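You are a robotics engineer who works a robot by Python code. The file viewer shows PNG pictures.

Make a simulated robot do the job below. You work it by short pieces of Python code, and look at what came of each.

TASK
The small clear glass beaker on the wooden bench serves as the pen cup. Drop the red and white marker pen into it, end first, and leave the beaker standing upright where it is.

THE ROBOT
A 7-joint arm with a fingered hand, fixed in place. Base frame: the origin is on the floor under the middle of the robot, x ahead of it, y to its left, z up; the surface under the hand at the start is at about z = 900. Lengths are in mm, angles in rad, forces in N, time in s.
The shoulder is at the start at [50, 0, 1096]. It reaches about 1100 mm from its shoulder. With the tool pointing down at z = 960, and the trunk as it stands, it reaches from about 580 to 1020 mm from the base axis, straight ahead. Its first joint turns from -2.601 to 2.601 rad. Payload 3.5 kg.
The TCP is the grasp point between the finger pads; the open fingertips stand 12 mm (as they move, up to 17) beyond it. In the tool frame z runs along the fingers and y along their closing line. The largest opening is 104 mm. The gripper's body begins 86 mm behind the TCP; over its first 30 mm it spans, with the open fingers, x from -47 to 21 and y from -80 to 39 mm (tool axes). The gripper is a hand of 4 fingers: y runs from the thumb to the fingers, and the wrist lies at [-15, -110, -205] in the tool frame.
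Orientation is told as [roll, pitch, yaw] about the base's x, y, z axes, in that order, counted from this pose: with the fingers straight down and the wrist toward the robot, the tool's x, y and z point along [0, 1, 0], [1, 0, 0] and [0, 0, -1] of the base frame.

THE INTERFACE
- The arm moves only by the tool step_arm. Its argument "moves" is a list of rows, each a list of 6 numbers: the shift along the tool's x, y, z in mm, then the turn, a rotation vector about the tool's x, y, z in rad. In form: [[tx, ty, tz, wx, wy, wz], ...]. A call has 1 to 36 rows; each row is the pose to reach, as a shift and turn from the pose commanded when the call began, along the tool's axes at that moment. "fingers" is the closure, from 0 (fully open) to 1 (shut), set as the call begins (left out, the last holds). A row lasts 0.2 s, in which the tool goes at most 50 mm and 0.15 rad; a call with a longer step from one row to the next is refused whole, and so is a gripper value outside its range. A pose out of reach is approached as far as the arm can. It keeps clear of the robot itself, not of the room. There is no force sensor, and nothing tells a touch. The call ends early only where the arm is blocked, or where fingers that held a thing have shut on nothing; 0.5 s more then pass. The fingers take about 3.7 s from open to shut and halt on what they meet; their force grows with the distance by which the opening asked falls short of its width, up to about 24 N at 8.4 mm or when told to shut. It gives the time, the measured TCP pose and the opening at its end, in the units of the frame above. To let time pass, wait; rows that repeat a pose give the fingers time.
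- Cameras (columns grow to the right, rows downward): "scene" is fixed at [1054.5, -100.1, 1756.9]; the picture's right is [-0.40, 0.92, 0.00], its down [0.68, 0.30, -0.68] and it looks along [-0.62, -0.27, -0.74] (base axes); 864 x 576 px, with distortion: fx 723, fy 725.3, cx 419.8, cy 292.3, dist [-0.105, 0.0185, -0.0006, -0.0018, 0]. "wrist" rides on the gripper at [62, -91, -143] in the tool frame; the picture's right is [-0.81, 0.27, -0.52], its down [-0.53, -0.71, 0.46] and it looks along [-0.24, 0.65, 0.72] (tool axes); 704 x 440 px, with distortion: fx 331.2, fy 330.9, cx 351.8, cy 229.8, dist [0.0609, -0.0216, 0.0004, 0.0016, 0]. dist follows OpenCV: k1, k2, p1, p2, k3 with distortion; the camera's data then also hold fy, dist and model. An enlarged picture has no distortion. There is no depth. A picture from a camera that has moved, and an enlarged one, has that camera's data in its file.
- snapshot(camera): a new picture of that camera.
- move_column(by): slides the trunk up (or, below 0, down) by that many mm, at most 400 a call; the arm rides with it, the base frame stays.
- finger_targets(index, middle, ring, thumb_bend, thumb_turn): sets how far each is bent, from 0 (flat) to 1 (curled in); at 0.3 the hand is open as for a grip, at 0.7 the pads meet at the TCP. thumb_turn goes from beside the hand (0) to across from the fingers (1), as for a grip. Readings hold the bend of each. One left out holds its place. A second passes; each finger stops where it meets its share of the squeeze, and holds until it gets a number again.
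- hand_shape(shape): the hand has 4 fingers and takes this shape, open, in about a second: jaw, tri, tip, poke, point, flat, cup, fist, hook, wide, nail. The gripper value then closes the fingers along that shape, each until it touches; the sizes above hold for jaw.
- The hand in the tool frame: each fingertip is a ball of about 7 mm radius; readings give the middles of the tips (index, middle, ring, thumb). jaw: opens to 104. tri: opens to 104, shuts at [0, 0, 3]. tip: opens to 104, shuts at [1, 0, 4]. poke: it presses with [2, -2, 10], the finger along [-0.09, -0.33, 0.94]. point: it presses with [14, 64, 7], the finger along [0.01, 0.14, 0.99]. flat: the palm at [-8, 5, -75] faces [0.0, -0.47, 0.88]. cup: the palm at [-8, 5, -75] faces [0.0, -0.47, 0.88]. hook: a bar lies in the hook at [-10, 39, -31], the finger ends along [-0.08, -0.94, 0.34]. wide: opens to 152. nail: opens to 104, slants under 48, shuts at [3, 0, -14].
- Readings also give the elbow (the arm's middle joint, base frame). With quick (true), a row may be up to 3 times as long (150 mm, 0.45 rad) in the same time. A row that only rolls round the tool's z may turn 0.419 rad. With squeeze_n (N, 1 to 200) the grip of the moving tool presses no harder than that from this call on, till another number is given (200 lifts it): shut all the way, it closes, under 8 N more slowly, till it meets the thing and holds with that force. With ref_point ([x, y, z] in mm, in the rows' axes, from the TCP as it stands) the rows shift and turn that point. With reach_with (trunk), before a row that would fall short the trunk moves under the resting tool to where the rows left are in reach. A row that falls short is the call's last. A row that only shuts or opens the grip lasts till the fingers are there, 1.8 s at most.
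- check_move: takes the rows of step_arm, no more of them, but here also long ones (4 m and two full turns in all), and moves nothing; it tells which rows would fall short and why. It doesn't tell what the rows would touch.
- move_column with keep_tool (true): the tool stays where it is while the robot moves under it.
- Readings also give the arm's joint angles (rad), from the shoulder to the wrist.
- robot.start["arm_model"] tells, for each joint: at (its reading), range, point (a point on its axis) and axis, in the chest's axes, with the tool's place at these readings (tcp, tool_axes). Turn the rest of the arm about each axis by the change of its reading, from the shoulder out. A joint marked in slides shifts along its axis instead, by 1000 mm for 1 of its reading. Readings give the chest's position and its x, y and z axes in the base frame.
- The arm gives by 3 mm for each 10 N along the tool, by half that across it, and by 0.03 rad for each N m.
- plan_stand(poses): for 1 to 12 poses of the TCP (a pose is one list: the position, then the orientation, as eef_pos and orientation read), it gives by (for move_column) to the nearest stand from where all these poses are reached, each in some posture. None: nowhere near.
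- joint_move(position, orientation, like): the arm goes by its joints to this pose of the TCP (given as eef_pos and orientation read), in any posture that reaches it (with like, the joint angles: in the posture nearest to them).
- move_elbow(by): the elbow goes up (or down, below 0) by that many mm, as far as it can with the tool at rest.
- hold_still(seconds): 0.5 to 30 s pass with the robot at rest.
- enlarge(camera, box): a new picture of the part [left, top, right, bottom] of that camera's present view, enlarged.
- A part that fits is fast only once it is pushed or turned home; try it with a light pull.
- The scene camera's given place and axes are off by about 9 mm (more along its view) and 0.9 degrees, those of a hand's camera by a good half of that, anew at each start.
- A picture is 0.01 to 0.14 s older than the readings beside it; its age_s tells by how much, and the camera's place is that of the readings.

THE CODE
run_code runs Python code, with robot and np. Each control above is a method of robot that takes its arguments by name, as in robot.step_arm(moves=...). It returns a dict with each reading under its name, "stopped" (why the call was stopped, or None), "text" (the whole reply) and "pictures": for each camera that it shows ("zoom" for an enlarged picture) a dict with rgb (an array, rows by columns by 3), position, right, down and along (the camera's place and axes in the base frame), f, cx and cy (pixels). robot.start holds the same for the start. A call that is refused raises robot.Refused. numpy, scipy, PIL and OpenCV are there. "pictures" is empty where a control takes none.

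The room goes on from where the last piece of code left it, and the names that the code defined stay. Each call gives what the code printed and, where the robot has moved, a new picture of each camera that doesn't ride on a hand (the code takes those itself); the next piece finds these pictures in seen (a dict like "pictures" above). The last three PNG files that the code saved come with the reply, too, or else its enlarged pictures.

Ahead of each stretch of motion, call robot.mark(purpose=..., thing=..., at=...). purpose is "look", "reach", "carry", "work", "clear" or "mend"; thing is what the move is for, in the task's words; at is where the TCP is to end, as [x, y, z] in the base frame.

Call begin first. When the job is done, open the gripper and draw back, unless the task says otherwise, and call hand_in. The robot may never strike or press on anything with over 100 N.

Request:
begin()

```text
The code runs in /workdir/runs/start0.
t: 0.0
eef_pos: [378.5, -422.1, 1287.7]
orientation: [-0.001, 0.0, 0.0]
opening: 103.7
shape: jaw
bend: [0.3, 0.3, 0.3, 0.3, 0.97]
fingertips: [[5.7, 58.3, 3.1], [-11.1, 59.0, 4.0], [-27.6, 59.3, 0.7], [-0.1, -59.1, 1.9]]
joint angles: [1.105, 2.255, 0.145, 0.084, 0.597, -1.871, -0.81]
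elbow: [232.6, -366.6, 1433.1]
trunk travel left (down, up): [-581.0, 129.0]
chest position: [-0.7, -1.1, 1094.1]
chest axes: [[1.0, -0.0002, 0.0008], [0.0002, 1.0, 0.0003], [-0.0008, -0.0003, 1.0]]
at 0 s; pictures: scene
```

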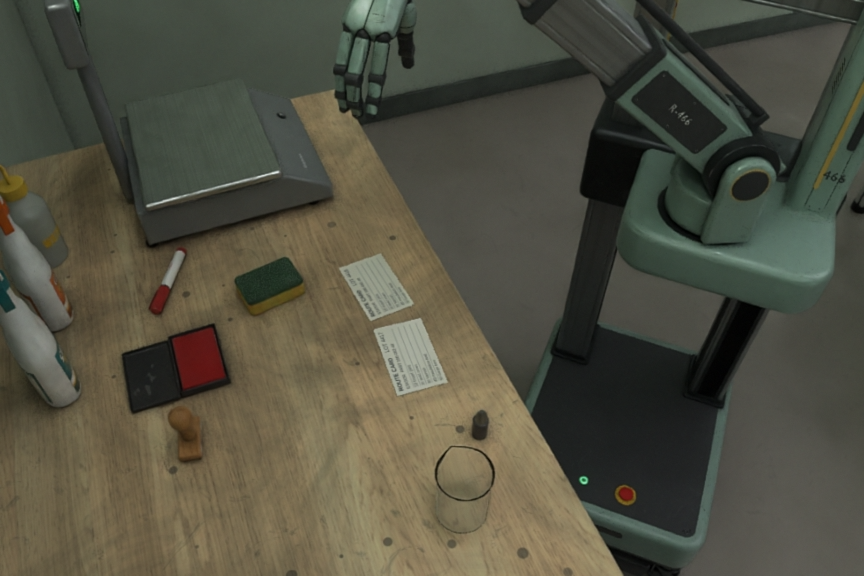

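```python
import json
from PIL import Image
print(robot.start.keys())
print(robot.start['arm_model'])
p=robot.start['pictures']['scene']
print({k:v for k,v in p.items() if k!='rgb'})
z1=robot.enlarge(camera='scene',box=[108,230,252,326])
z2=robot.enlarge(camera='scene',box=[365,400,575,540])
w=robot.snapshot(camera='wrist')
Image.fromarray(z1['pictures']['zoom']['rgb']).save('z1.png')
Image.fromarray(z2['pictures']['zoom']['rgb']).save('z2.png')
Image.fromarray(w['pictures']['wrist']['rgb']).save('w.png')
for q in (z1['pictures']['zoom'],z2['pictures']['zoom'],w['pictures']['wrist']):
    print({k:v for k,v in q.items() if k!='rgb'}, q['rgb'].shape)
```

```text
dict_keys(['stopped', 'text', 't', 'eef_pos', 'orientation', 'opening', 'shape', 'bend', 'fingertips', 'joint angles', 'elbow', 'trunk travel left (down, up)', 'chest position', 'chest axes', 'pictures', 'arm_model'])
{'at': [1.10479, 2.25479, 0.14434, 0.0843, 0.59743, -1.87012, -0.81036], 'range': [[-2.56563, 2.56563], [0.66323, 2.40855], [0.0, 0.24435], [0.0, 0.24435], [-2.86234, 2.86234], [-2.00713, 2.00713], [-3.00197, 3.00197]], 'point': [[50.7, 0.3, -129.4], [50.8, 0.3, 0.6], [198.8, -293.4, 268.7], [235.2, -365.6, 334.5], [235.2, -365.6, 334.5], [270.0, -434.8, 397.7], [309.1, -434.8, 345.8]], 'axis': [[-0.0008, -0.0003, -1.0], [-0.8933, -0.4494, 0.0008], [0.3488, -0.6922, 0.6318], [0.3488, -0.6922, 0.6318], [0.3488, -0.6922, 0.6318], [-0.5792, -0.6892, -0.4353], [0.6012, -0.0005, -0.7991]], 'slides': [False, False, True, True, False, False, False], 'tcp': [380.3, -419.9, 192.4], 'tool_axes': [[0.0003, 1.0, -0.0003], [1.0, -0.0003, -0.0008], [-0.0008, -0.0003, -1.0]]}
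{'position': array([1054.5, -100.1, 1756.9]), 'right': array([-0.4027,  0.9153,  0.    ]), 'down': array([ 0.6752,  0.2971, -0.6752]), 'along': array([-0.618 , -0.2719, -0.7376]), 'f': 723.0, 'cx': 419.8, 'cy': 292.3, 'fy': 725.3, 'dist': array([-0.105 ,  0.0185, -0.0006, -0.0018,  0.    ]), 'model': 'radial', 'age_s': 0.09}
{'position': array([1054.5, -100.1, 1756.9]), 'right': array([-0.4027,  0.9153,  0.    ]), 'down': array([ 0.6752,  0.2971, -0.6752]), 'along': array([-0.618 , -0.2719, -0.7376]), 'f': 4193.6, 'cx': 1841.3, 'cy': 371.6, 'age_s': 0.09} (576, 864, 3)
{'position': array([1054.5, -100.1, 1756.9]), 'right': array([-0.4027,  0.9153,  0.    ]), 'down': array([ 0.6752,  0.2971, -0.6752]), 'along': array([-0.618 , -0.2719, -0.7376]), 'f': 2893.8, 'cx': 225.7, 'cy': -431.2, 'age_s': 0.09} (576, 864, 3)
{'position': array([ 286.6, -357.3, 1431.4]), 'right': array([ 0.2737, -0.8111,  0.5168]), 'down': array([-0.7135, -0.5316, -0.4565]), 'along': array([ 0.645 , -0.2438, -0.7242]), 'f': 331.2, 'cx': 351.8, 'cy': 229.8, 'fy': 330.9, 'dist': array([ 0.0609, -0.0216,  0.0004,  0.0016,  0.    ]), 'model': 'radial', 'age_s': 0.039} (440, 704, 3)
at 0 s; pictures: z1.png, z2.png, w.png
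```

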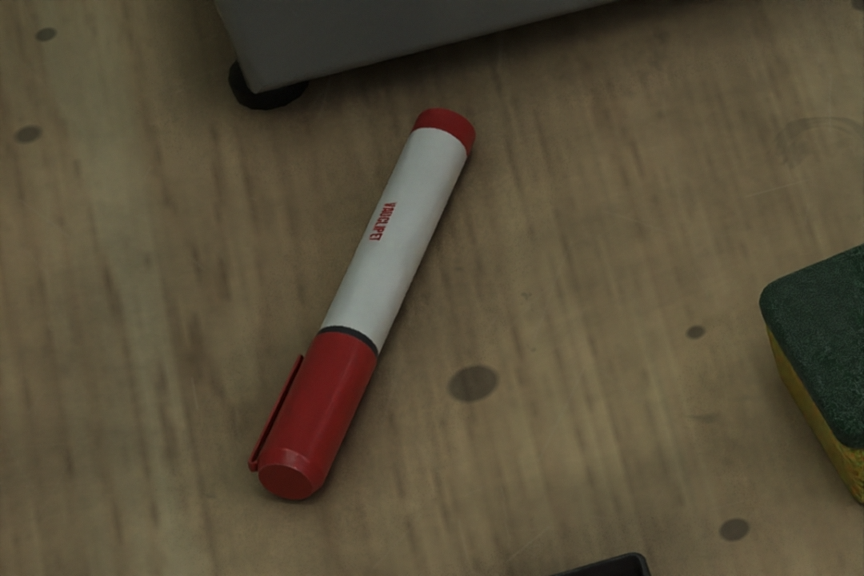

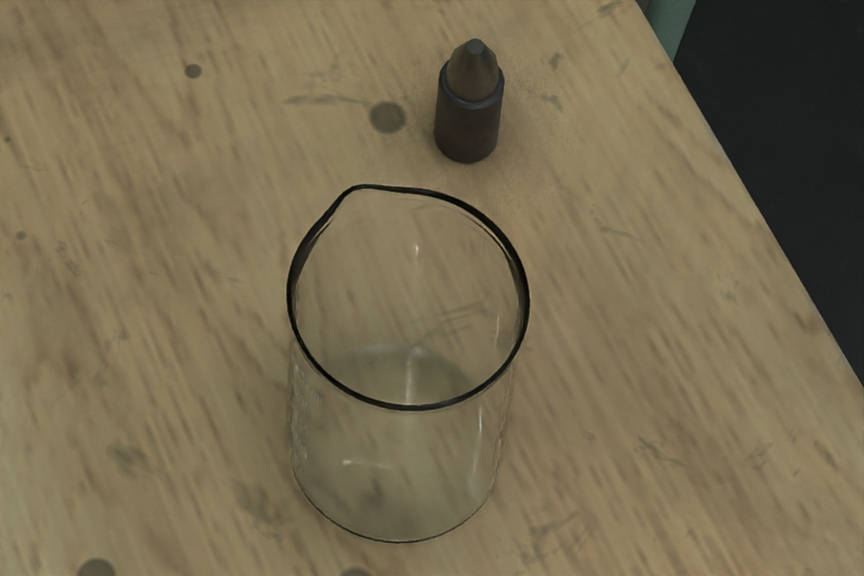

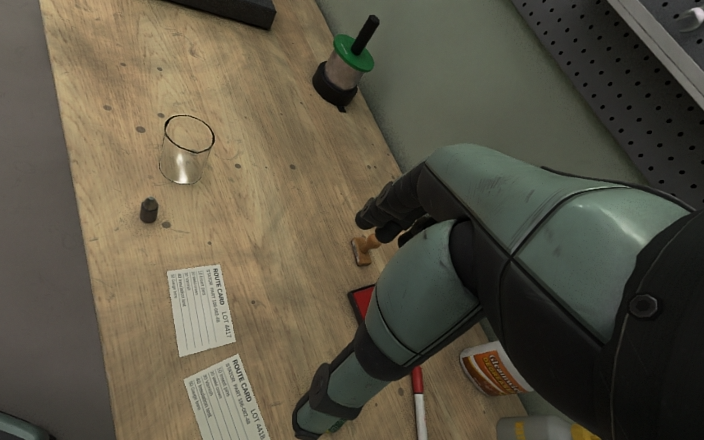

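```python
import cv2
from scipy.spatial.transform import Rotation as Rot
def ray(p,u,v):
    if 'dist' in p:
        K=np.array([[p['f'],0,p['cx']],[0,p.get('fy',p['f']),p['cy']],[0,0,1]])
        x,y=cv2.undistortPointsIter(np.array([[[u,v]]],float),K,np.array(p['dist']),None,None,(3,50,1e-9))[0,0]
    else:
        x=(u-p['cx'])/p['f'];y=(v-p['cy'])/p['f']
    d=x*np.array(p['right'])+y*np.array(p['down'])+np.array(p['along'])
    return np.array(p['position'],float),d/np.linalg.norm(d)
def hit(p,u,v,z):
    o,d=ray(p,u,v);return o+d*(z-o[2])/d[2]
def tri(*rs):
    A=np.zeros((3,3));b=np.zeros(3)
    for o,d in rs:
        M=np.eye(3)-np.outer(d,d);A+=M;b+=M@o
    X=np.linalg.solve(A,b)
    return X,[np.linalg.norm(np.cross(X-o,d)) for o,d in rs]
def proj(p,X):
    X=np.atleast_2d(X)-np.array(p['position'])
    c=np.stack([X@np.array(p[k]) for k in('right','down','along')],1)
    K=np.array([[p['f'],0,p['cx']],[0,p.get('fy',p['f']),p['cy']],[0,0,1]])
    return cv2.projectPoints(c,np.zeros(3),np.zeros(3),K,np.array(p.get('dist',np.zeros(5)),float))[0][:,0]
np.set_printoptions(precision=3,suppress=True)
S0=robot.start['pictures']['scene'];Z1=z1['pictures']['zoom'];Z2=z2['pictures']['zoom'];W0=w['pictures']['wrist']
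wz=robot.enlarge(camera='wrist',box=[90,90,314,230]);WZ=wz['pictures']['zoom']
wz2=robot.enlarge(camera='wrist',box=[100,240,420,440]);WZ2=wz2['pictures']['zoom']
z3=robot.enlarge(camera='scene',box=[280,240,520,400]);Z3=z3['pictures']['zoom']
Image.fromarray(WZ['rgb']).save('a.png');Image.fromarray(WZ2['rgb']).save('b.png');Image.fromarray(Z3['rgb']).save('c.png')
print(WZ['rgb'].shape)
for n,a,b in [('c1',(374,329),(233,342)),('c2',(420,318),(179,357)),('c3',(447,381),(167,271)),('c4',(397,395),(220,265))]:
    print(n,tri(ray(S0,*a),ray(W0,*b)))
print(hit(Z1,287,481,909),hit(Z1,447,125,909))
print(hit(Z2,395,450,900))
```

```text
(442, 704, 3)
c1 (array([ 441.628, -433.721,  911.499]), [np.float64(10.99620229704078), np.float64(10.996202297040927)])
c2 (array([ 394.84 , -379.363,  914.47 ]), [np.float64(9.814658912099699), np.float64(9.814658912099908)])
c3 (array([ 486.884, -298.535,  915.03 ]), [np.float64(8.26073512492946), np.float64(8.260735124929525)])
c4 (array([ 535.579, -354.336,  910.979]), [np.float64(8.382858454615237), np.float64(8.382858454615302)])
[ 548.003 -777.546  909.   ] [ 418.099 -821.399  909.   ]
[ 658.439 -216.279  900.   ]
at 0 s; pictures: a.png, b.png, c.png
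```

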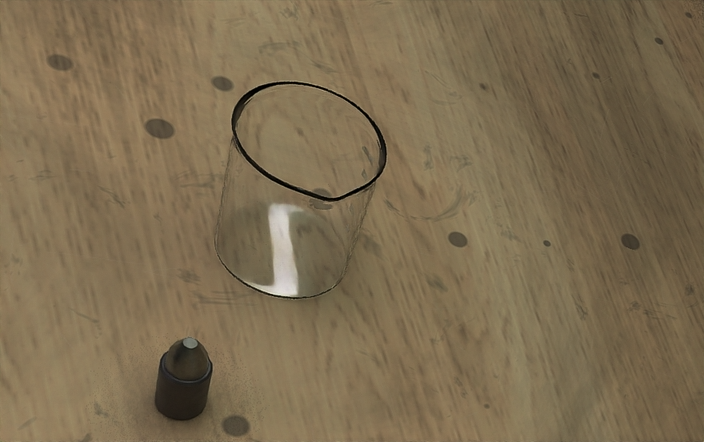

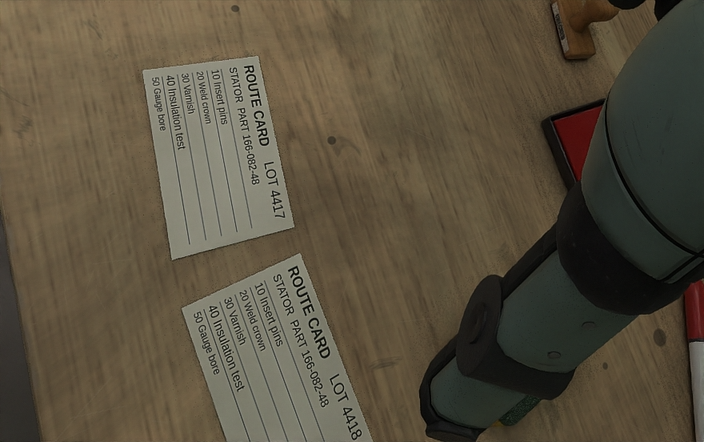

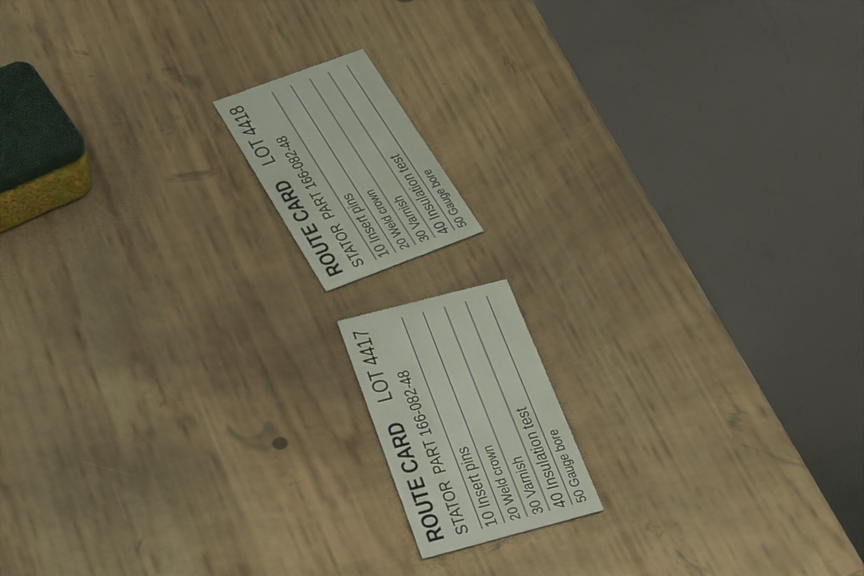

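```python
R0=np.array([[0,1,0],[1,0,0],[0,0,-1]],float).T
def Rof(o): return Rot.from_euler('xyz',o).as_matrix()@R0
def oof(R): return Rot.from_matrix(R@R0.T).as_euler('xyz')
def tiles(cam,nx,ny,skip=()):
    W,H=(864,576) if cam=='scene' else (704,440)
    out=[]
    for j in range(ny):
        for i in range(nx):
            if (i,j) in skip: continue
            r=robot.enlarge(camera=cam,box=[round(W*i/nx),round(H*j/ny),round(W*(i+1)/nx),round(H*(j+1)/ny)])
            out.append(r['pictures']['zoom'])
    return out
ST=tiles('scene',3,3)
WT0=tiles('wrist',3,3)
print(z1.keys())
def ortho(ts,x0,x1,y0,y1,z=900,res=0.5):
    xs=np.arange(x0,x1,res);ys=np.arange(y1,y0,-res)
    X,Y=np.meshgrid(xs,ys)
    out=np.zeros(X.shape+(3,),np.uint8);best=np.zeros(X.shape)
    for p in ts:
        D=np.stack([X-p['position'][0],Y-p['position'][1],np.full_like(X,z-p['position'][2])],-1)
        a=D@p['along'];u=D@p['right']/a*p['f']+p['cx'];v=D@p['down']/a*p['f']+p['cy']
        H,W=p['rgb'].shape[:2]
        m=np.minimum(np.minimum(u,W-1-u),np.minimum(v,H-1-v));m[a<=0]=-1
        im=cv2.remap(p['rgb'],u.astype(np.float32),v.astype(np.float32),cv2.INTER_LINEAR)
        k=m>best;out[k]=im[k];best[k]=m[k]
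    return out,best>0
BB=(100,950,-1100,0)
oS,mS=ortho(ST,*BB,res=1);oW,mW=ortho(WT0,*BB,res=1)
Image.fromarray(np.hstack([oS,oW])).save('a.png')
zh=robot.enlarge(camera='scene',box=[280,0,475,130])['pictures']['zoom']
st=robot.start
Rt=Rof(st['orientation']);tips=np.array(st['eef_pos'])+np.array(st['fingertips'])@Rt.T
im=zh['rgb'].copy()
for u,v in proj(zh,tips): cv2.circle(im,(int(u),int(v)),4,(255,0,0),-1)
print(proj(zh,tips),zh['f'])
Image.fromarray(im).save('b.png')
```

```text
dict_keys(['stopped', 'text', '5.80 times; it has an f, cx and cy of its own', 'pictures'])
[[461.181 543.274]
 [403.07  532.739]
 [346.322 508.318]
 [619.891 318.704]] 3093.5
at 0 s; pictures: a.png, b.png
```

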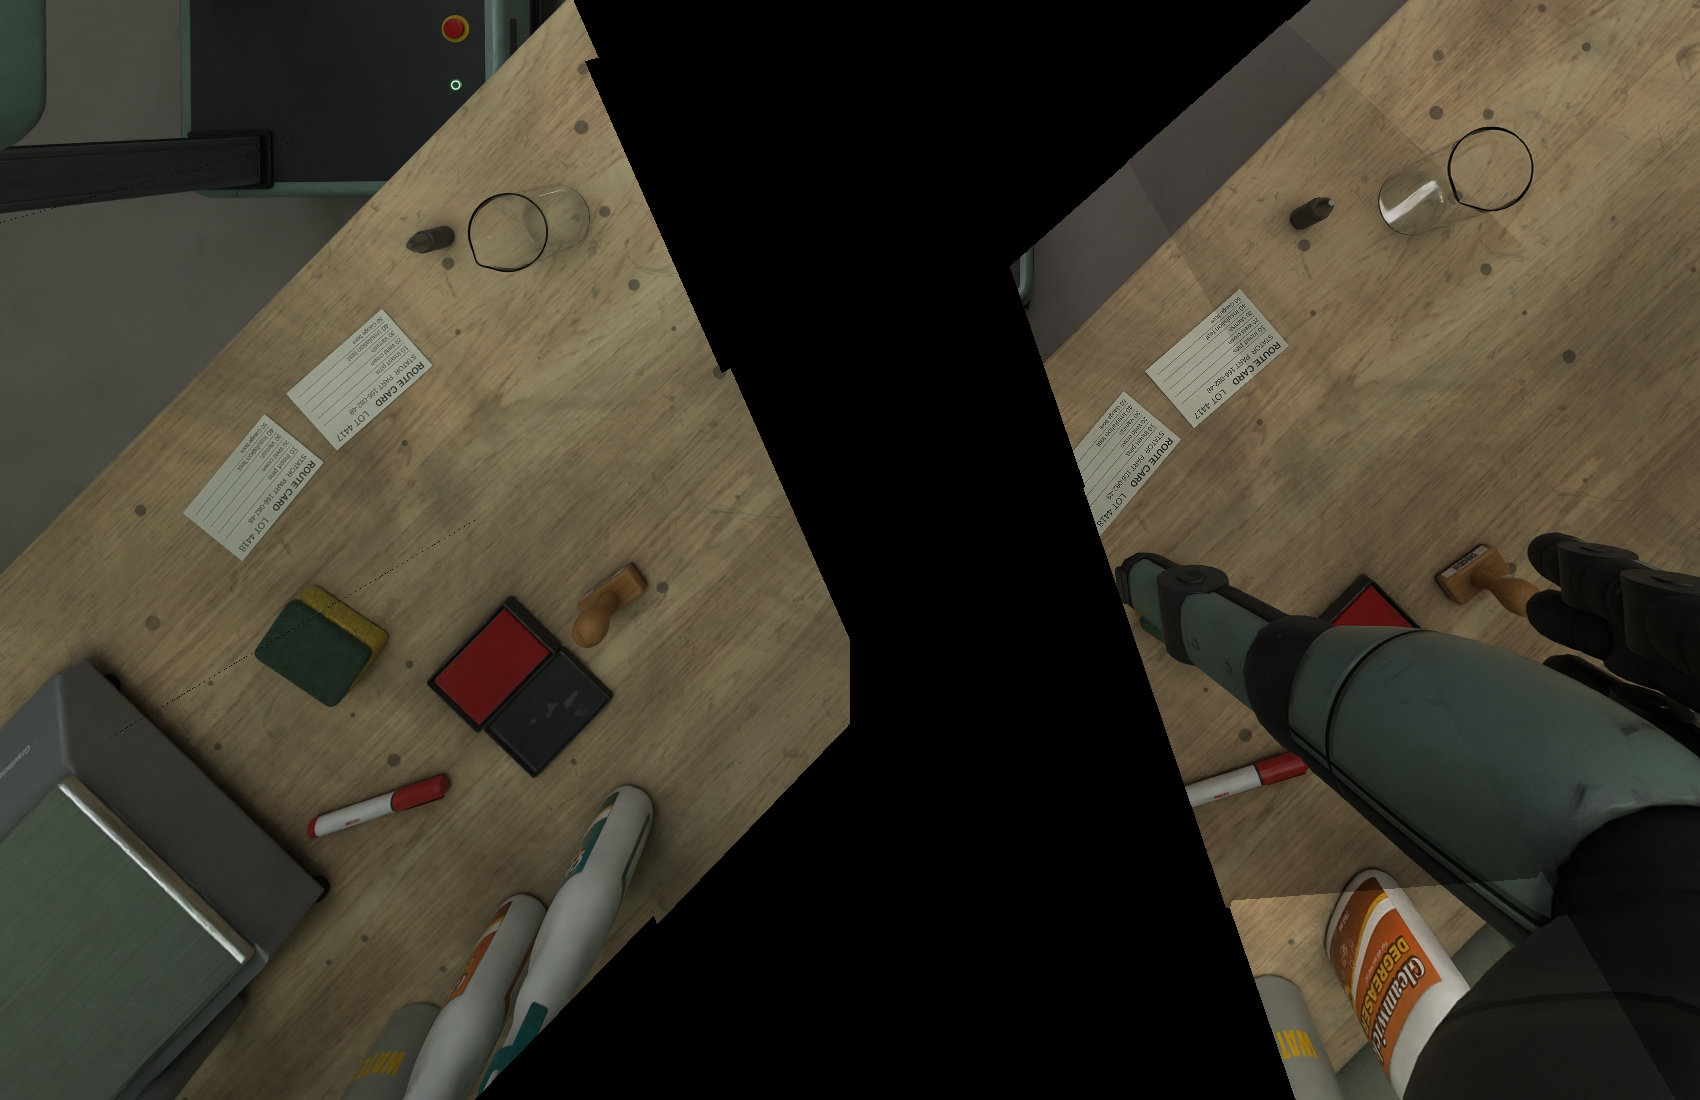

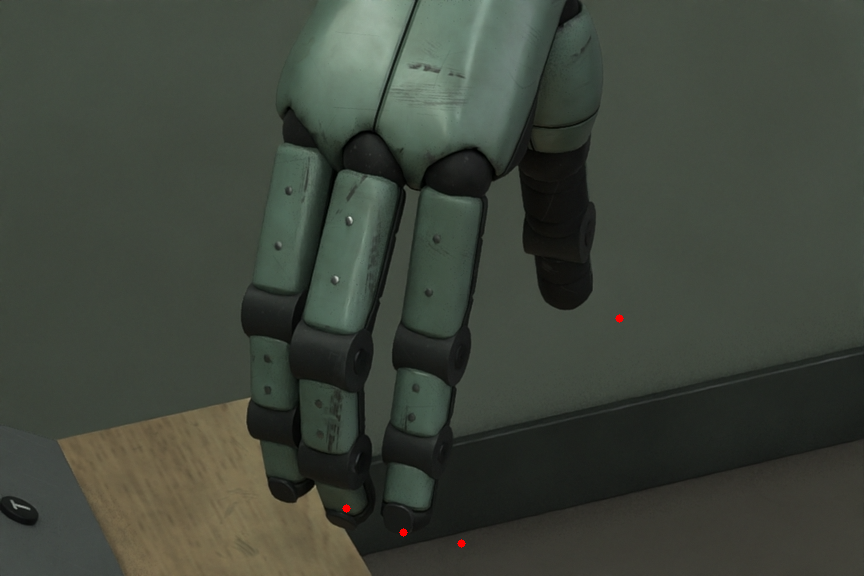

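```python
from scipy.optimize import least_squares
def camR(p):
    M=np.stack([p['right'],p['down'],p['along']],1);U,_,Vt=np.linalg.svd(M);return U@Vt
def hp(im):
    g=np.log(cv2.cvtColor(im,cv2.COLOR_RGB2GRAY).astype(np.float32)+5)
    return cv2.GaussianBlur(g,(0,0),1.2)-cv2.GaussianBlur(g,(0,0),10)
def woodmask(im,m):
    h=cv2.cvtColor(cv2.GaussianBlur(im,(0,0),1.5),cv2.COLOR_RGB2HSV)
    return m&(h[...,0]>=12)&(h[...,0]<=30)&(h[...,1]>45)&(h[...,1]<140)&(h[...,2]>40)
cal=dict(s=np.zeros(6),w=np.zeros(6),z=900.,v={})
def fix(p,kind,view=None):
    c=cal[kind].copy()
    if view is not None and view in cal['v']: c=c+cal['v'][view]
    R=camR(p);q=dict(p);q['position']=np.array(p['position'])+R@c[:3]
    R2=R@Rot.from_rotvec(c[3:]).as_matrix();q['right'],q['down'],q['along']=R2.T
    return q
def ncoord(p,X):
    c=(np.atleast_2d(X)-p['position'])@camR(p);return c[:,:2]/c[:,2:]
def match(WT,BB=(250,950,-1050,-50),res=0.5,T=36,Sr=70,step=40,th=0.6):
    Sf=[fix(p,'s') for p in ST];Wf=[fix(p,'w') for p in WT];z=cal['z']
    a,ma=ortho(Sf,*BB,z=z,res=res);b,mb=ortho(Wf,*BB,z=z,res=res)
    wa,wb=woodmask(a,ma),woodmask(b,mb);A,B=hp(a),hp(b);P=[];Q=[]
    for y in range(T+Sr,A.shape[0]-T-Sr,step):
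        for x in range(T+Sr,A.shape[1]-T-Sr,step):
            if wb[y-T:y+T+1,x-T:x+T+1].mean()<0.995: continue
            r=cv2.matchTemplate(A[y-T-Sr:y+T+Sr+1,x-T-Sr:x+T+Sr+1],B[y-T:y+T+1,x-T:x+T+1],cv2.TM_CCOEFF_NORMED)
            _,mx,_,(i,j)=cv2.minMaxLoc(r)
            if mx<th or i in(0,2*Sr) or j in (0,2*Sr): continue
            xa,ya=x+i-Sr,y+j-Sr
            if wa[ya-T:ya+T+1,xa-T:xa+T+1].mean()<0.99: continue
            di=0.5*(r[j,i-1]-r[j,i+1])/(r[j,i-1]-2*mx+r[j,i+1]);dj=0.5*(r[j-1,i]-r[j+1,i])/(r[j-1,i]-2*mx+r[j+1,i])
            P.append([BB[0]+(xa+di)*res,BB[3]-(ya+dj)*res,z]);Q.append([BB[0]+x*res,BB[3]-y*res,z])
    P,Q=np.array(P),np.array(Q)
    Hm,inl=cv2.findHomography(P[:,:2],Q[:,:2],cv2.RANSAC,0.8);inl=inl[:,0]>0
    print('matches',len(P),inl.sum(),'mean shift',(Q-P)[inl].mean(0))
    return dict(p={k:v for k,v in WT[0].items() if k!='rgb'},s=ncoord(Sf[0],P[inl]),w=ncoord(Wf[0],Q[inl]))
views={0:match(WT0)}
tipobs=[(tips,(np.array([[407,507],[349,501],[289,477],[565,284]])-[zh['cx'],zh['cy']])/zh['f'])]
def solve(zsig=8):
    ks=list(views)
    def res(x):
        cal['s']=x[:6];cal['w']=x[6:12];cal['z']=x[12];cal['v']={k:x[13+6*i:19+6*i] for i,k in enumerate(ks)}
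        r=[x[:3]/[5,5,9],x[3:6]/0.01,x[6:9]/[3,3,5],x[9:12]/0.006,[(x[12]-900)/zsig]]
        s=fix(S0,'s');Rs=camR(s)
        for k in ks:
            v=views[k];r+=[cal['v'][k][:3]/0.4,cal['v'][k][3:]/0.001]
            d=np.c_[v['s'],np.ones(len(v['s']))]@Rs.T;X=s['position']+d*((cal['z']-s['position'][2])/d[:,2:])
            q=fix(v['p'],'w',k);dist=np.linalg.norm(X-q['position'],axis=1)[:,None]
            r.append(((ncoord(q,X)-v['w'])*dist/0.5).ravel())
        for X,n in tipobs: r.append(((ncoord(s,X)-n)/0.002).ravel())
        return np.concatenate(r)
    x0=np.r_[cal['s'],cal['w'],cal['z'],np.zeros(6*len(ks))]
    o=least_squares(res,x0,x_scale=np.r_[[1,1,1,.001,.001,.001]*2,1,[1,1,1,.001,.001,.001]*len(ks)]);res(o.x)
    sd=np.sqrt(np.diag(np.linalg.inv(o.jac.T@o.jac)))
    print('rms',np.sqrt(np.mean(o.fun**2)),'\ns',cal['s'],sd[:6],'\nw',cal['w'],sd[6:12],'\nz',cal['z'],sd[12],cal['v'])
solve()
z=cal['z']
print(hit(fix(Z1,'s'),287,481,z+10),hit(fix(Z1,'s'),445,130,z+9))
oS,mS=ortho([fix(p,'s') for p in ST],*BB,z=z,res=1);oW,mW=ortho([fix(p,'w',0) for p in WT0],*BB,z=z,res=1)
Image.fromarray((oS//2+oW//2)).save('a.png')
```

```text
matches 300 288 mean shift [ 3.25  19.641  0.   ]
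rms 0.330005817188625 
s [ 5.623  1.258  3.849 -0.008  0.007  0.013] [3.002 1.868 6.585 0.    0.003 0.003] 
w [ 3.242  0.675 -0.474  0.004  0.004  0.003] [1.106 2.791 1.876 0.002 0.002 0.003] 
z 905.025959697677 3.8913594150768254 {0: array([ 0.058,  0.012, -0.003,  0.   ,  0.   ,  0.   ])}
[ 550.915 -753.853  915.026] [ 424.683 -794.288  914.026]
at 0 s; pictures: a.png
```

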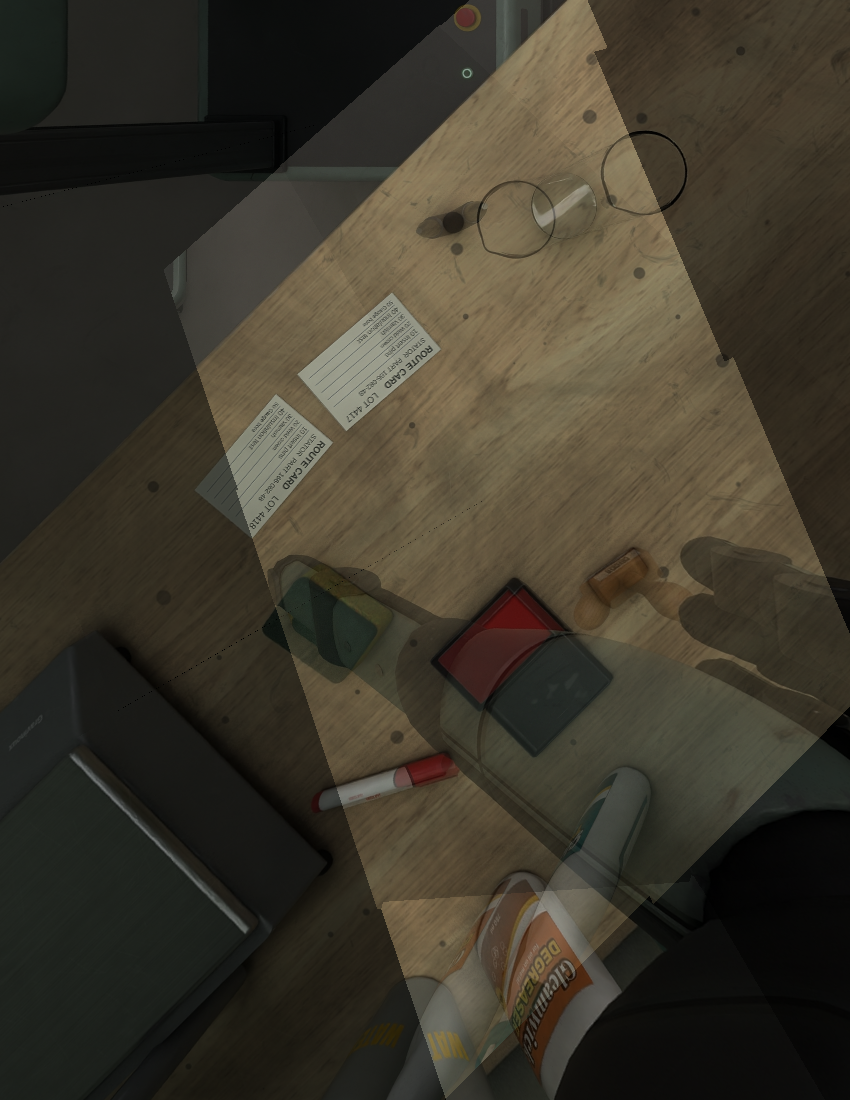

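```python
def rimpts(p,c,a,b,n=72,skip=None):
    g=cv2.GaussianBlur(cv2.cvtColor(p['rgb'],cv2.COLOR_RGB2GRAY).astype(np.float32),(0,0),0.8)
    from scipy.ndimage import map_coordinates
    out=[]
    for t in np.linspace(0,2*np.pi,n,endpoint=False):
        if skip and skip[0]<np.degrees(t)<skip[1]: continue
        rr=np.arange(a,b,0.25);u=c[0]+rr*np.cos(t);v=c[1]+rr*np.sin(t)
        s=map_coordinates(g,[v,u],order=1);k=s.argmin()
        if s[k]<0.6*np.median(s): out.append((u[k],v[k]))
    return np.array(out)
rS=rimpts(Z2,(408,297),95,135,skip=(215,275));rW=rimpts(WZ,(309,140),40,90,skip=(35,100))
baseS=[(300,484),(330,520),(365,538),(395,542),(430,538),(465,521),(490,492)]
def beaker():
    a=fix(Z2,'s');b=fix(WZ,'w',0)
    def res(x): return np.array([np.linalg.norm(hit(p,u,v,x[2])[:2]-x[:2])-x[3] for p,P in((a,rS),(b,rW)) for u,v in P])
    o=least_squares(res,[664,-207,995,35],loss='soft_l1');
    B=np.array([hit(a,u,v,cal['z'])[:2] for u,v in baseS])
    o2=least_squares(lambda x:np.linalg.norm(B-x[:2],axis=1)-x[2],[664,-207,33])
    print('rim',o.x,np.std(o.fun),'h',o.x[2]-cal['z'],'base',o2.x);return o.x
bk=beaker()
def ik(pos,R,zs=1094.7):
    Wc=np.array(pos)+R@[-15,-110,-205];d=Wc-[50,-0.8,zs];L=np.linalg.norm(d);d/=L
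    h=R@[0,0.6012,0.7991]
    return dict(wrist=Wc.round(),L=round(L),elev=round(np.degrees(np.arcsin(d[2]))),q6=round(np.arccos(h@d),2))
Rg=Rof([0,0,np.radians(-72.2)]);pg=np.array([529,-761,922.])
print(ik(pg,Rg))
def Rrel(phi,tilt=0):
    f=np.array([np.cos(phi),np.sin(phi),0]);up=np.array([0,0,1.])
    zt=f*np.cos(tilt)-up*np.sin(tilt);xt=up*np.cos(tilt)+f*np.sin(tilt)
    return np.stack([xt,np.cross(zt,xt),zt],1)
cmd=[np.array(st['eef_pos'],float),Rof(st['orientation'])]
def rows(poses):
    return [list(map(float,np.r_[cmd[1].T@(p-cmd[0]),Rot.from_matrix(cmd[1].T@R).as_rotvec()])) for p,R in poses]
for phi in (30,18,0,-20):
    R=Rrel(np.radians(phi));pr=np.array([bk[0],bk[1],1040.])
    print(phi,ik(pr,R),ik(pr+[0,0,100],R))
    print(robot.check_move(moves=rows([(pg+[0,0,90],Rg),(pg,Rg),(pg+[0,0,100],Rg),(pr+[0,0,110],R),(pr,R)]))['text'])
```

```text
rim [ 663.454 -205.481  997.945   34.177] 0.3341200511611709 h 92.91916645267054 base [ 662.939 -205.428   33.21 ]
{'wrist': array([ 481., -661., 1127.]), 'L': 789, 'elev': 2, 'q6': np.float64(0.99)}
30 {'wrist': array([ 431., -213., 1025.]), 'L': 441, 'elev': -9, 'q6': np.float64(0.42)} {'wrist': array([ 431., -213., 1125.]), 'L': 437, 'elev': 4, 'q6': np.float64(0.39)}
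every row is in reach
fingertips at the last pose, as now bent (base frame): [[696.0, -252.0, 1046.0], [697.0, -253.0, 1029.0], [694.0, -255.0, 1012.0], [637.0, -151.0, 1041.0]]
18 {'wrist': array([ 434., -164., 1025.]), 'L': 424, 'elev': -9, 'q6': np.float64(0.18)} {'wrist': array([ 434., -164., 1125.]), 'L': 419, 'elev': 4, 'q6': np.float64(0.1)}
every row is in reach
fingertips at the last pose, as now bent (base frame): [[685.0, -258.0, 1046.0], [686.0, -258.0, 1029.0], [683.0, -260.0, 1012.0], [648.0, -147.0, 1041.0]]
0 {'wrist': array([ 458.,  -95., 1025.]), 'L': 425, 'elev': -9, 'q6': np.float64(0.45)} {'wrist': array([ 458.,  -95., 1125.]), 'L': 420, 'elev': 4, 'q6': np.float64(0.42)}
would fall short: row 5 (row 5: joint 3, 7 at its end (1 is at the shoulder); short by 85.0 mm and 0.017 rad; another posture of the arm reaches the last pose; with reach_with the robot looks for a place from which the rows are in reach)
fingertips at the last pose, as now bent (base frame): [[667.0, -261.0, 1046.0], [668.0, -262.0, 1029.0], [664.0, -262.0, 1012.0], [666.0, -144.0, 1041.0]]
-20 {'wrist': array([ 508.,  -32., 1025.]), 'L': 465, 'elev': -9, 'q6': np.float64(0.93)} {'wrist': array([ 508.,  -32., 1125.]), 'L': 460, 'elev': 4, 'q6': np.float64(0.93)}
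would fall short: row 5 (row 5: joint 7 at its end (1 is at the shoulder); short by 112.0 mm and 0.017 rad; another posture of the arm reaches the last pose; with reach_with the robot looks for a place from which the rows are in reach)
fingertips at the last pose, as now bent (base frame): [[647.0, -259.0, 1046.0], [648.0, -260.0, 1029.0], [644.0, -259.0, 1012.0], [687.0, -149.0, 1041.0]]
at 0 s; pictures: scene
```

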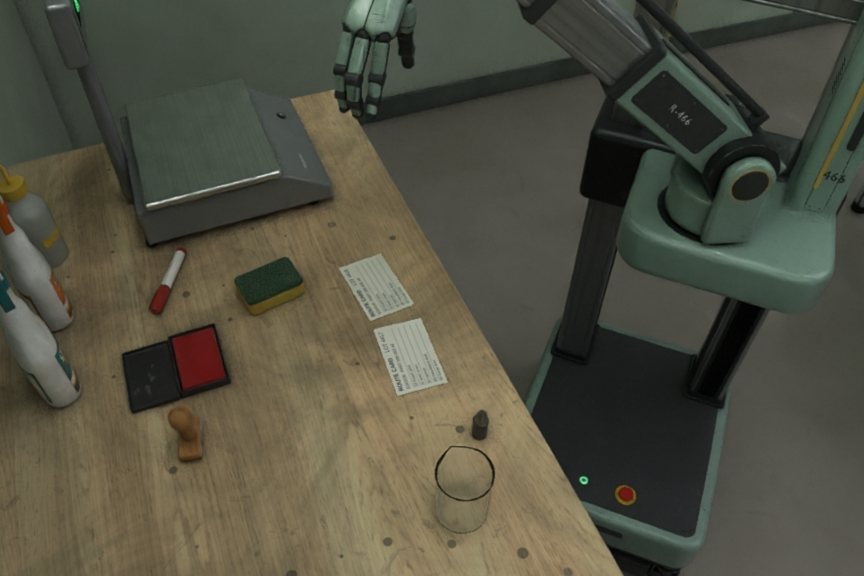

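```python
def ease(n,a=0.25):
    t=(np.arange(n)+0.5)/n;v=np.minimum(1,np.minimum(t,1-t)/a);return np.cumsum(v)/v.sum()
def bez(P,s):
    from math import comb
    P=np.array(P,float);n=len(P)-1;t=np.linspace(0,1,400)[:,None]
    C=sum(comb(n,i)*t**i*(1-t)**(n-i)*P[i] for i in range(n+1))
    L=np.r_[0,np.cumsum(np.linalg.norm(np.diff(C,axis=0),axis=1))]
    return np.stack([np.interp(s*L[-1],L,C[:,k]) for k in range(3)],1)
def slerp(Ra,Rb,s): return Ra@Rot.from_rotvec(Rot.from_matrix(Ra.T@Rb).as_rotvec()*s).as_matrix()
def steps(poses):
    ps=[tuple(cmd)]+list(poses)
    return max(np.linalg.norm(a[0]-b[0]) for a,b in zip(ps,ps[1:])),max(Rot.from_matrix(a[1].T@b[1]).magnitude() for a,b in zip(ps,ps[1:]))
def go(poses,**kw):
    global last
    last=robot.step_arm(moves=rows(poses),**kw)
    cmd[0],cmd[1]=np.array(poses[-1][0],float),poses[-1][1]
    print(last['text']);print('stopped',last['stopped'],'cmd',cmd[0],oof(cmd[1]))
    return last
ph=np.array([524,-762,995.])
s=ease(18);P=bez([cmd[0],ph+[-15,35,150],ph],s)
poses=[(p,slerp(cmd[1],Rg,min(1,k/0.95))) for p,k in zip(P,s)]
print(steps(poses));c=robot.check_move(moves=rows(poses));print(c['text'])
if 'every row is in reach' in c['text']:
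    robot.mark(purpose='reach',thing='red and white marker pen',at=ph.tolist())
    go(poses,fingers=0.63)
    W1=robot.snapshot(camera='wrist')['pictures']['wrist'];Image.fromarray(W1['rgb']).save('a.png')
```

```text
(np.float64(35.81017549406949), 0.0978529125537439)
every row is in reach
fingertips at the last pose, as now bent (base frame): [[548.0, -813.0, 992.0], [532.0, -819.0, 991.0], [516.0, -825.0, 995.0], [507.0, -704.0, 993.0]]
t: 4.9
eef_pos: [524.8, -759.6, 994.9]
orientation: [0.002, 0.001, -1.26]
opening: 38.5
shape: jaw
bend: [0.55, 0.56, 0.55, 0.55, 1.0]
fingertips: [[6.2, 25.9, 3.8], [-10.9, 25.9, 3.9], [-26.4, 26.9, 0.4], [0.9, -26.2, 2.3]]
joint angles: [0.995, 1.703, 0.223, 0.169, -0.178, -1.082, 0.3]
elbow: [424.5, -575.1, 1186.5]
joints allow a turn about the tool's z of: [1.047, -1.222]
trunk travel left (down, up): [-581.0, 129.0]
chest position: [-0.4, -1.5, 1094.1]
chest axes: [[1.0, 0.0, 0.0005], [0.0, 1.0, 0.0006], [-0.0005, -0.0006, 1.0]]
stopped None cmd [ 524. -762.  995.] [ 0.    0.   -1.26]
at 5 s; pictures: scene, a.png
```

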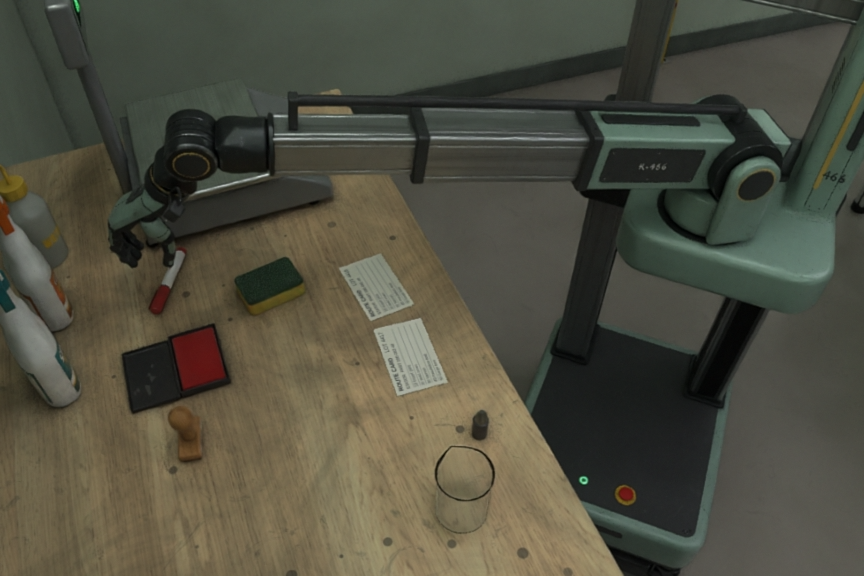

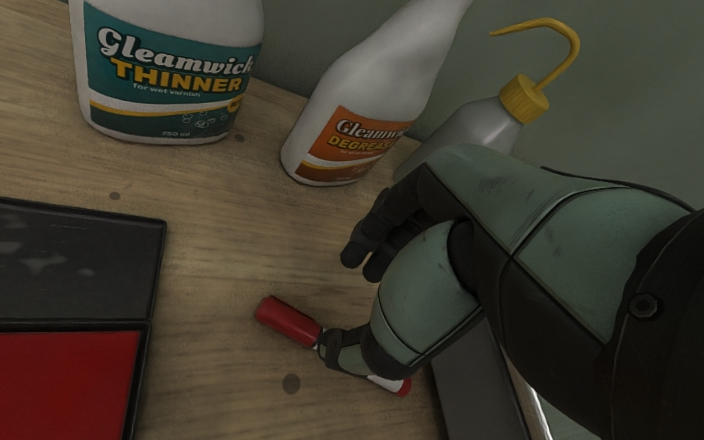

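```python
WT1=tiles('wrist',2,2)
views[1]=match(WT1,BB=(380,850,-1000,-620),Sr=40,step=24,T=30)
zh1=robot.enlarge(camera='scene',box=[84,224,228,320])['pictures']['zoom']
wm=robot.enlarge(camera='wrist',box=[210,240,466,400])['pictures']['zoom']
solve()
r1=last
tips1=np.array(last['eef_pos'])+np.array(last['fingertips'])@Rof(last['orientation']).T
for p,k,n in((zh1,('s',),'a.png'),(wm,('w',1),'b.png')):
    im=np.clip(p['rgb']*1.6,0,255).astype(np.uint8)
    for u,v in proj(fix(p,*k),tips1): cv2.circle(im,(int(u),int(v)),2,(0,255,255),-1)
    print(proj(fix(p,*k),tips1),p['f'])
    Image.fromarray(im).save(n)
```

```text
matches 112 100 mean shift [0.285 1.973 0.   ]
rms 0.3828295339641054 
s [  6.574   5.027 -10.228  -0.009   0.008   0.013] [2.31  1.037 2.633 0.    0.002 0.002] 
w [ 3.5   -3.409 -3.279  0.003  0.004  0.004] [0.764 1.181 0.909 0.002 0.002 0.002] 
z 901.7851325845587 1.053584317760881 {0: array([-0.128,  0.208,  0.149, -0.   ,  0.   , -0.   ]), 1: array([ 0.19 , -0.269, -0.17 ,  0.   ,  0.   ,  0.   ])}
[[303.06  241.754]
 [326.539 195.338]
 [339.687 144.112]
 [504.566 235.304]] 4163.9
[[383.074  51.059]
 [445.524  90.451]
 [510.451 115.634]
 [332.216 283.645]] 918.4
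at 5 s; pictures: a.png, b.png
```

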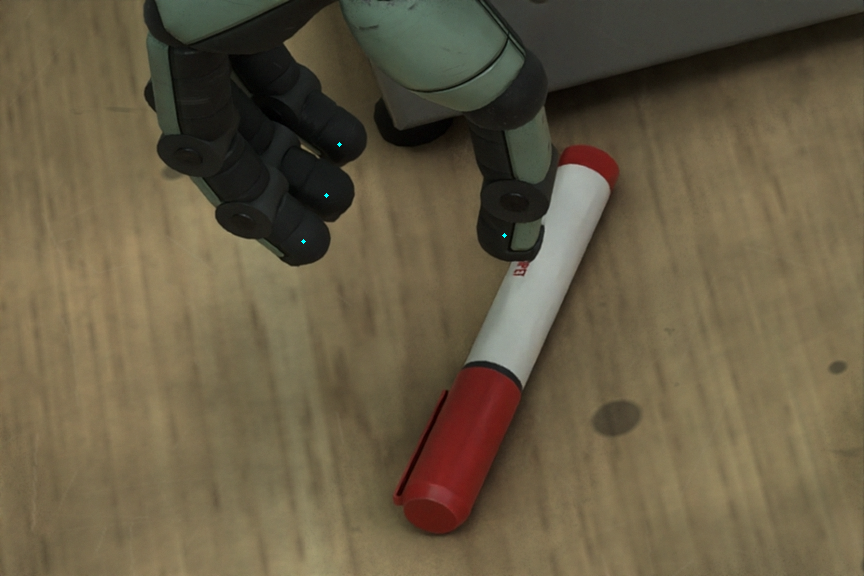

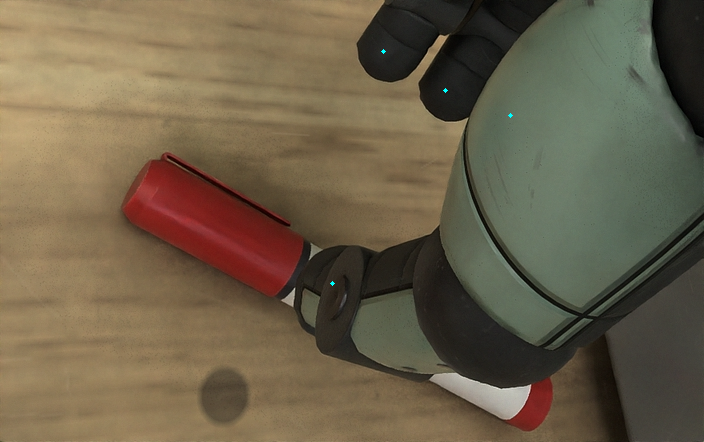

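```python
tipobs.append((tips1,(np.array([[301,237],[326,190],[338,139],[506,232]])-[zh1['cx'],zh1['cy']])/zh1['f']))
solve(zsig=3)
a=fix(zh1,'s');b=fix(wm,'w',1)
sil_cap=[(a,456,378),(a,410,488),(a,519,400),(a,468,515),(b,130,222),(b,272,295),(b,160,161),(b,299,236)]
sil_bar=[(a,558,168),(a,470,356),(a,611,192),(a,527,381),(b,432,380),(b,500,418),(b,318,247),(b,288,303)]
def dl(o,d,A,B):
    n=np.cross(d,B-A);return abs((A-o)@n)/np.linalg.norm(n)
def res(x):
    A,B=x[:3],x[3:6]
    r=[dl(*ray(*s),A,B)-x[6] for s in sil_cap]+[dl(*ray(*s),A,B)-x[7] for s in sil_bar]
    o,d=ray(a,431,515);r+=list(np.cross(A-o,d))
    o,d=ray(a,590,169);r+=list(0.3*np.cross(B-o,d))
    o,d=ray(b,541,403);r+=list(0.3*np.cross(B-o,d))
    return r
o=least_squares(res,[551,-754,912,424,-794,911,10,9]);A,B=o.x[:3],o.x[3:6]
print(o.x,np.std(o.fun),np.linalg.norm(A-B),np.degrees(np.arctan2(*(A-B)[[1,0]])))
ax=(A-B)/np.linalg.norm(A-B)
for n,s1,s2 in(('clip tip',(446,392),(290,222)),('clip root',(397,499),(164,155))):
    X,e=tri(ray(a,*s1),ray(b,*s2));print(n,Rg.T@(X-A),e)
print('cap end',Rg.T@(hit(a,495,371,A[2]+9)-A))
print('inkpad corner',Rg.T@(hit(fix(S0,'s'),214,324,cal['z']+14)-A))
bk=beaker()
print(robot.snapshot(camera='wrist')['pictures']['wrist']['position'],W1['position'])
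```

```text
rms 0.38258629637254066 
s [  7.219   5.411 -10.318  -0.009   0.007   0.013] [2.112 0.902 2.273 0.    0.002 0.002] 
w [ 3.114 -3.224 -3.118  0.004  0.004  0.003] [0.63  1.011 0.886 0.002 0.001 0.002] 
z 901.2195390801055 0.8621759374830095 {0: array([-0.083,  0.213,  0.116, -0.   ,  0.   , -0.   ]), 1: array([ 0.138, -0.271, -0.136,  0.   , -0.   ,  0.   ])}
[ 553.858 -758.384  908.702  422.323 -801.748  904.66     8.491    8.3  ] 0.2674254213515787 138.5573796294036 18.246202424877097
clip tip [-41.887  10.107  -2.511] [np.float64(0.4128509866217277), np.float64(0.4128509866216873)]
clip root [-1.535  9.054 -4.042] [np.float64(0.12349402715784467), np.float64(0.12349402715771124)]
cap end [-45.02   -4.947  -9.   ]
inkpad corner [  22.465 -104.201   -6.517]
rim [ 669.311 -200.51   995.419   34.632] 0.33672788123511666 h 94.1997060670517 base [ 668.781 -200.455   33.657]
[ 556.3 -652.5 1137.7] [ 556.3 -652.5 1137.7]
at 5 s; pictures: none, as the robot has not moved
```

```python
o=least_squares(lambda x:res(x)+[2*(x[2]-900.8-x[6]),2*(x[5]-900.8-x[7])],o.x);A,B=o.x[:3],o.x[3:6]
ax=(A-B);ax[2]=0;ax/=np.linalg.norm(ax);yaw=np.arctan2(ax[1],ax[0])-np.pi/2
print(o.x,np.linalg.norm(A-B),np.degrees(yaw))
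Rg=Rof([0,0,yaw]);pg=A-20*ax+1.0*Rg[:,1];pg[2]=913.3
off=cmd[0]-np.array(last['eef_pos']);print(pg,off)
s=ease(8,0.35);P=bez([cmd[0],pg+off+[0,0,50],pg+off],s)
poses=[(p,slerp(cmd[1],Rg,k)) for p,k in zip(P,s)]
robot.mark(purpose='reach',thing='red and white marker pen',at=pg.tolist())
go(poses)
def look(sb,wb,g=1.6):
    global LS,LW
    LS=robot.enlarge(camera='scene',box=sb)['pictures']['zoom'];LW=robot.enlarge(camera='wrist',box=wb)['pictures']['zoom']
    for p,n in((LS,'a.png'),(LW,'b.png')): Image.fromarray(np.clip(p['rgb']*float(g),0,255).astype(np.uint8)).save(n)
look([90,240,234,336],[250,210,474,350])
```

```text
[ 554.177 -758.014  909.24   425.084 -798.642  908.931    8.455    8.157] 135.33553438873594 -72.53019874430713
[ 535.4   -764.972  913.3  ] [-0.8 -2.4  0.1]
t: 7.0
eef_pos: [536.4, -765.7, 913.7]
orientation: [0.002, 0.001, -1.26]
opening: 38.5
shape: jaw
bend: [0.55, 0.56, 0.55, 0.55, 1.0]
fingertips: [[6.2, 25.9, 3.8], [-10.9, 25.9, 3.9], [-26.4, 26.9, 0.4], [0.9, -26.2, 2.3]]
joint angles: [0.988, 1.6, 0.223, 0.171, -0.195, -0.983, 0.33]
elbow: [433.4, -579.5, 1112.8]
joints allow a turn about the tool's z of: [1.047, -1.222]
trunk travel left (down, up): [-581.0, 129.0]
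chest position: [-0.4, -1.5, 1094.1]
chest axes: [[1.0, 0.0, 0.0005], [0.0, 1.0, 0.0007], [-0.0005, -0.0007, 1.0]]
stopped None cmd [ 534.6   -767.372  913.4  ] [ 0.     0.    -1.266]
at 7 s; pictures: scene, a.png, b.png
```

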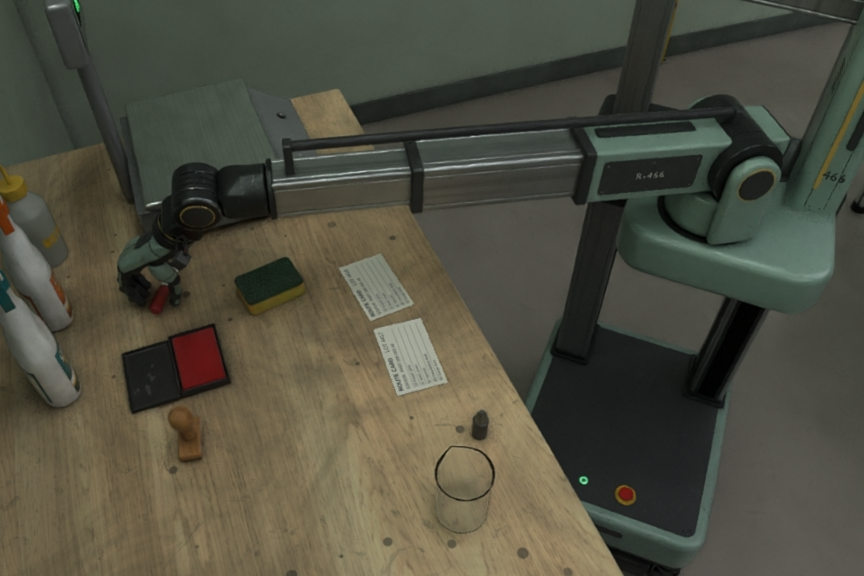

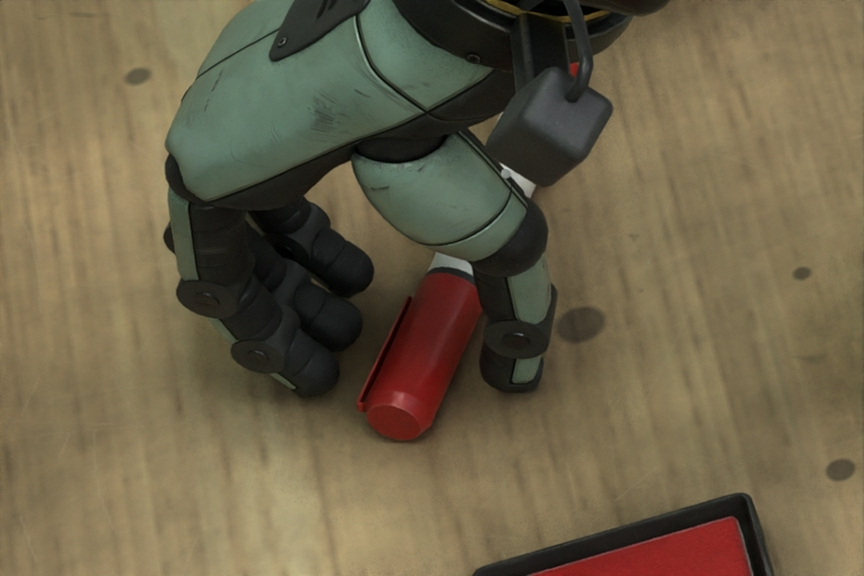

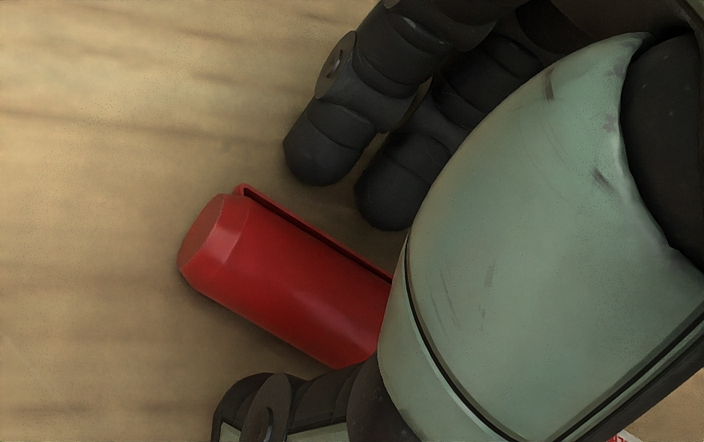

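```python
WT2=tiles('wrist',2,2)
views[2]=match(WT2,BB=(420,800,-1000,-640),Sr=16,step=16,T=26)
solve(zsig=3)
Rm=Rof(last['orientation']);pm=np.array(last['eef_pos'])
X,e=tri(ray(fix(LS,'s'),394,421),ray(fix(LW,'w',2),200,231));print(X,e,Rm.T@(X-pm))
print(Rm.T@(hit(fix(LW,'w',2),200,231,cal['z']+8.5)-pm),Rm.T@(hit(fix(LS,'s'),394,421,cal['z']+8.5)-pm))
bk=beaker()
```

```text
matches 213 186 mean shift [ 0.547 -1.239  0.   ]
rms 0.42053690713234876 
s [ 7.463  5.004 -9.024 -0.009  0.007  0.012] [2.069 0.846 1.937 0.    0.002 0.002] 
w [ 3.277 -2.459 -2.869  0.004  0.003  0.003] [0.605 0.845 0.844 0.002 0.001 0.002] 
z 901.1522696525598 0.8263118032624851 {0: array([-0.077,  0.192,  0.131, -0.   ,  0.   , -0.   ]), 1: array([ 0.231, -0.582, -0.031,  0.001,  0.   ,  0.001]), 2: array([-0.096,  0.346, -0.118, -0.   , -0.001, -0.   ])}
[ 554.549 -757.582  910.323] [np.float64(0.017578506398097337), np.float64(0.01757850639805705)] [19.755 -2.175  3.419]
[19.572 -1.802  4.089] [19.204 -1.775  4.088]
rim [ 668.576 -200.96   995.294   34.604] 0.3361425668014418 h 94.14193933058834 base [ 668.045 -200.906   33.633]
at 7 s; pictures: 048_zoom.png, 049_zoom.png, 050_zoom.png
```

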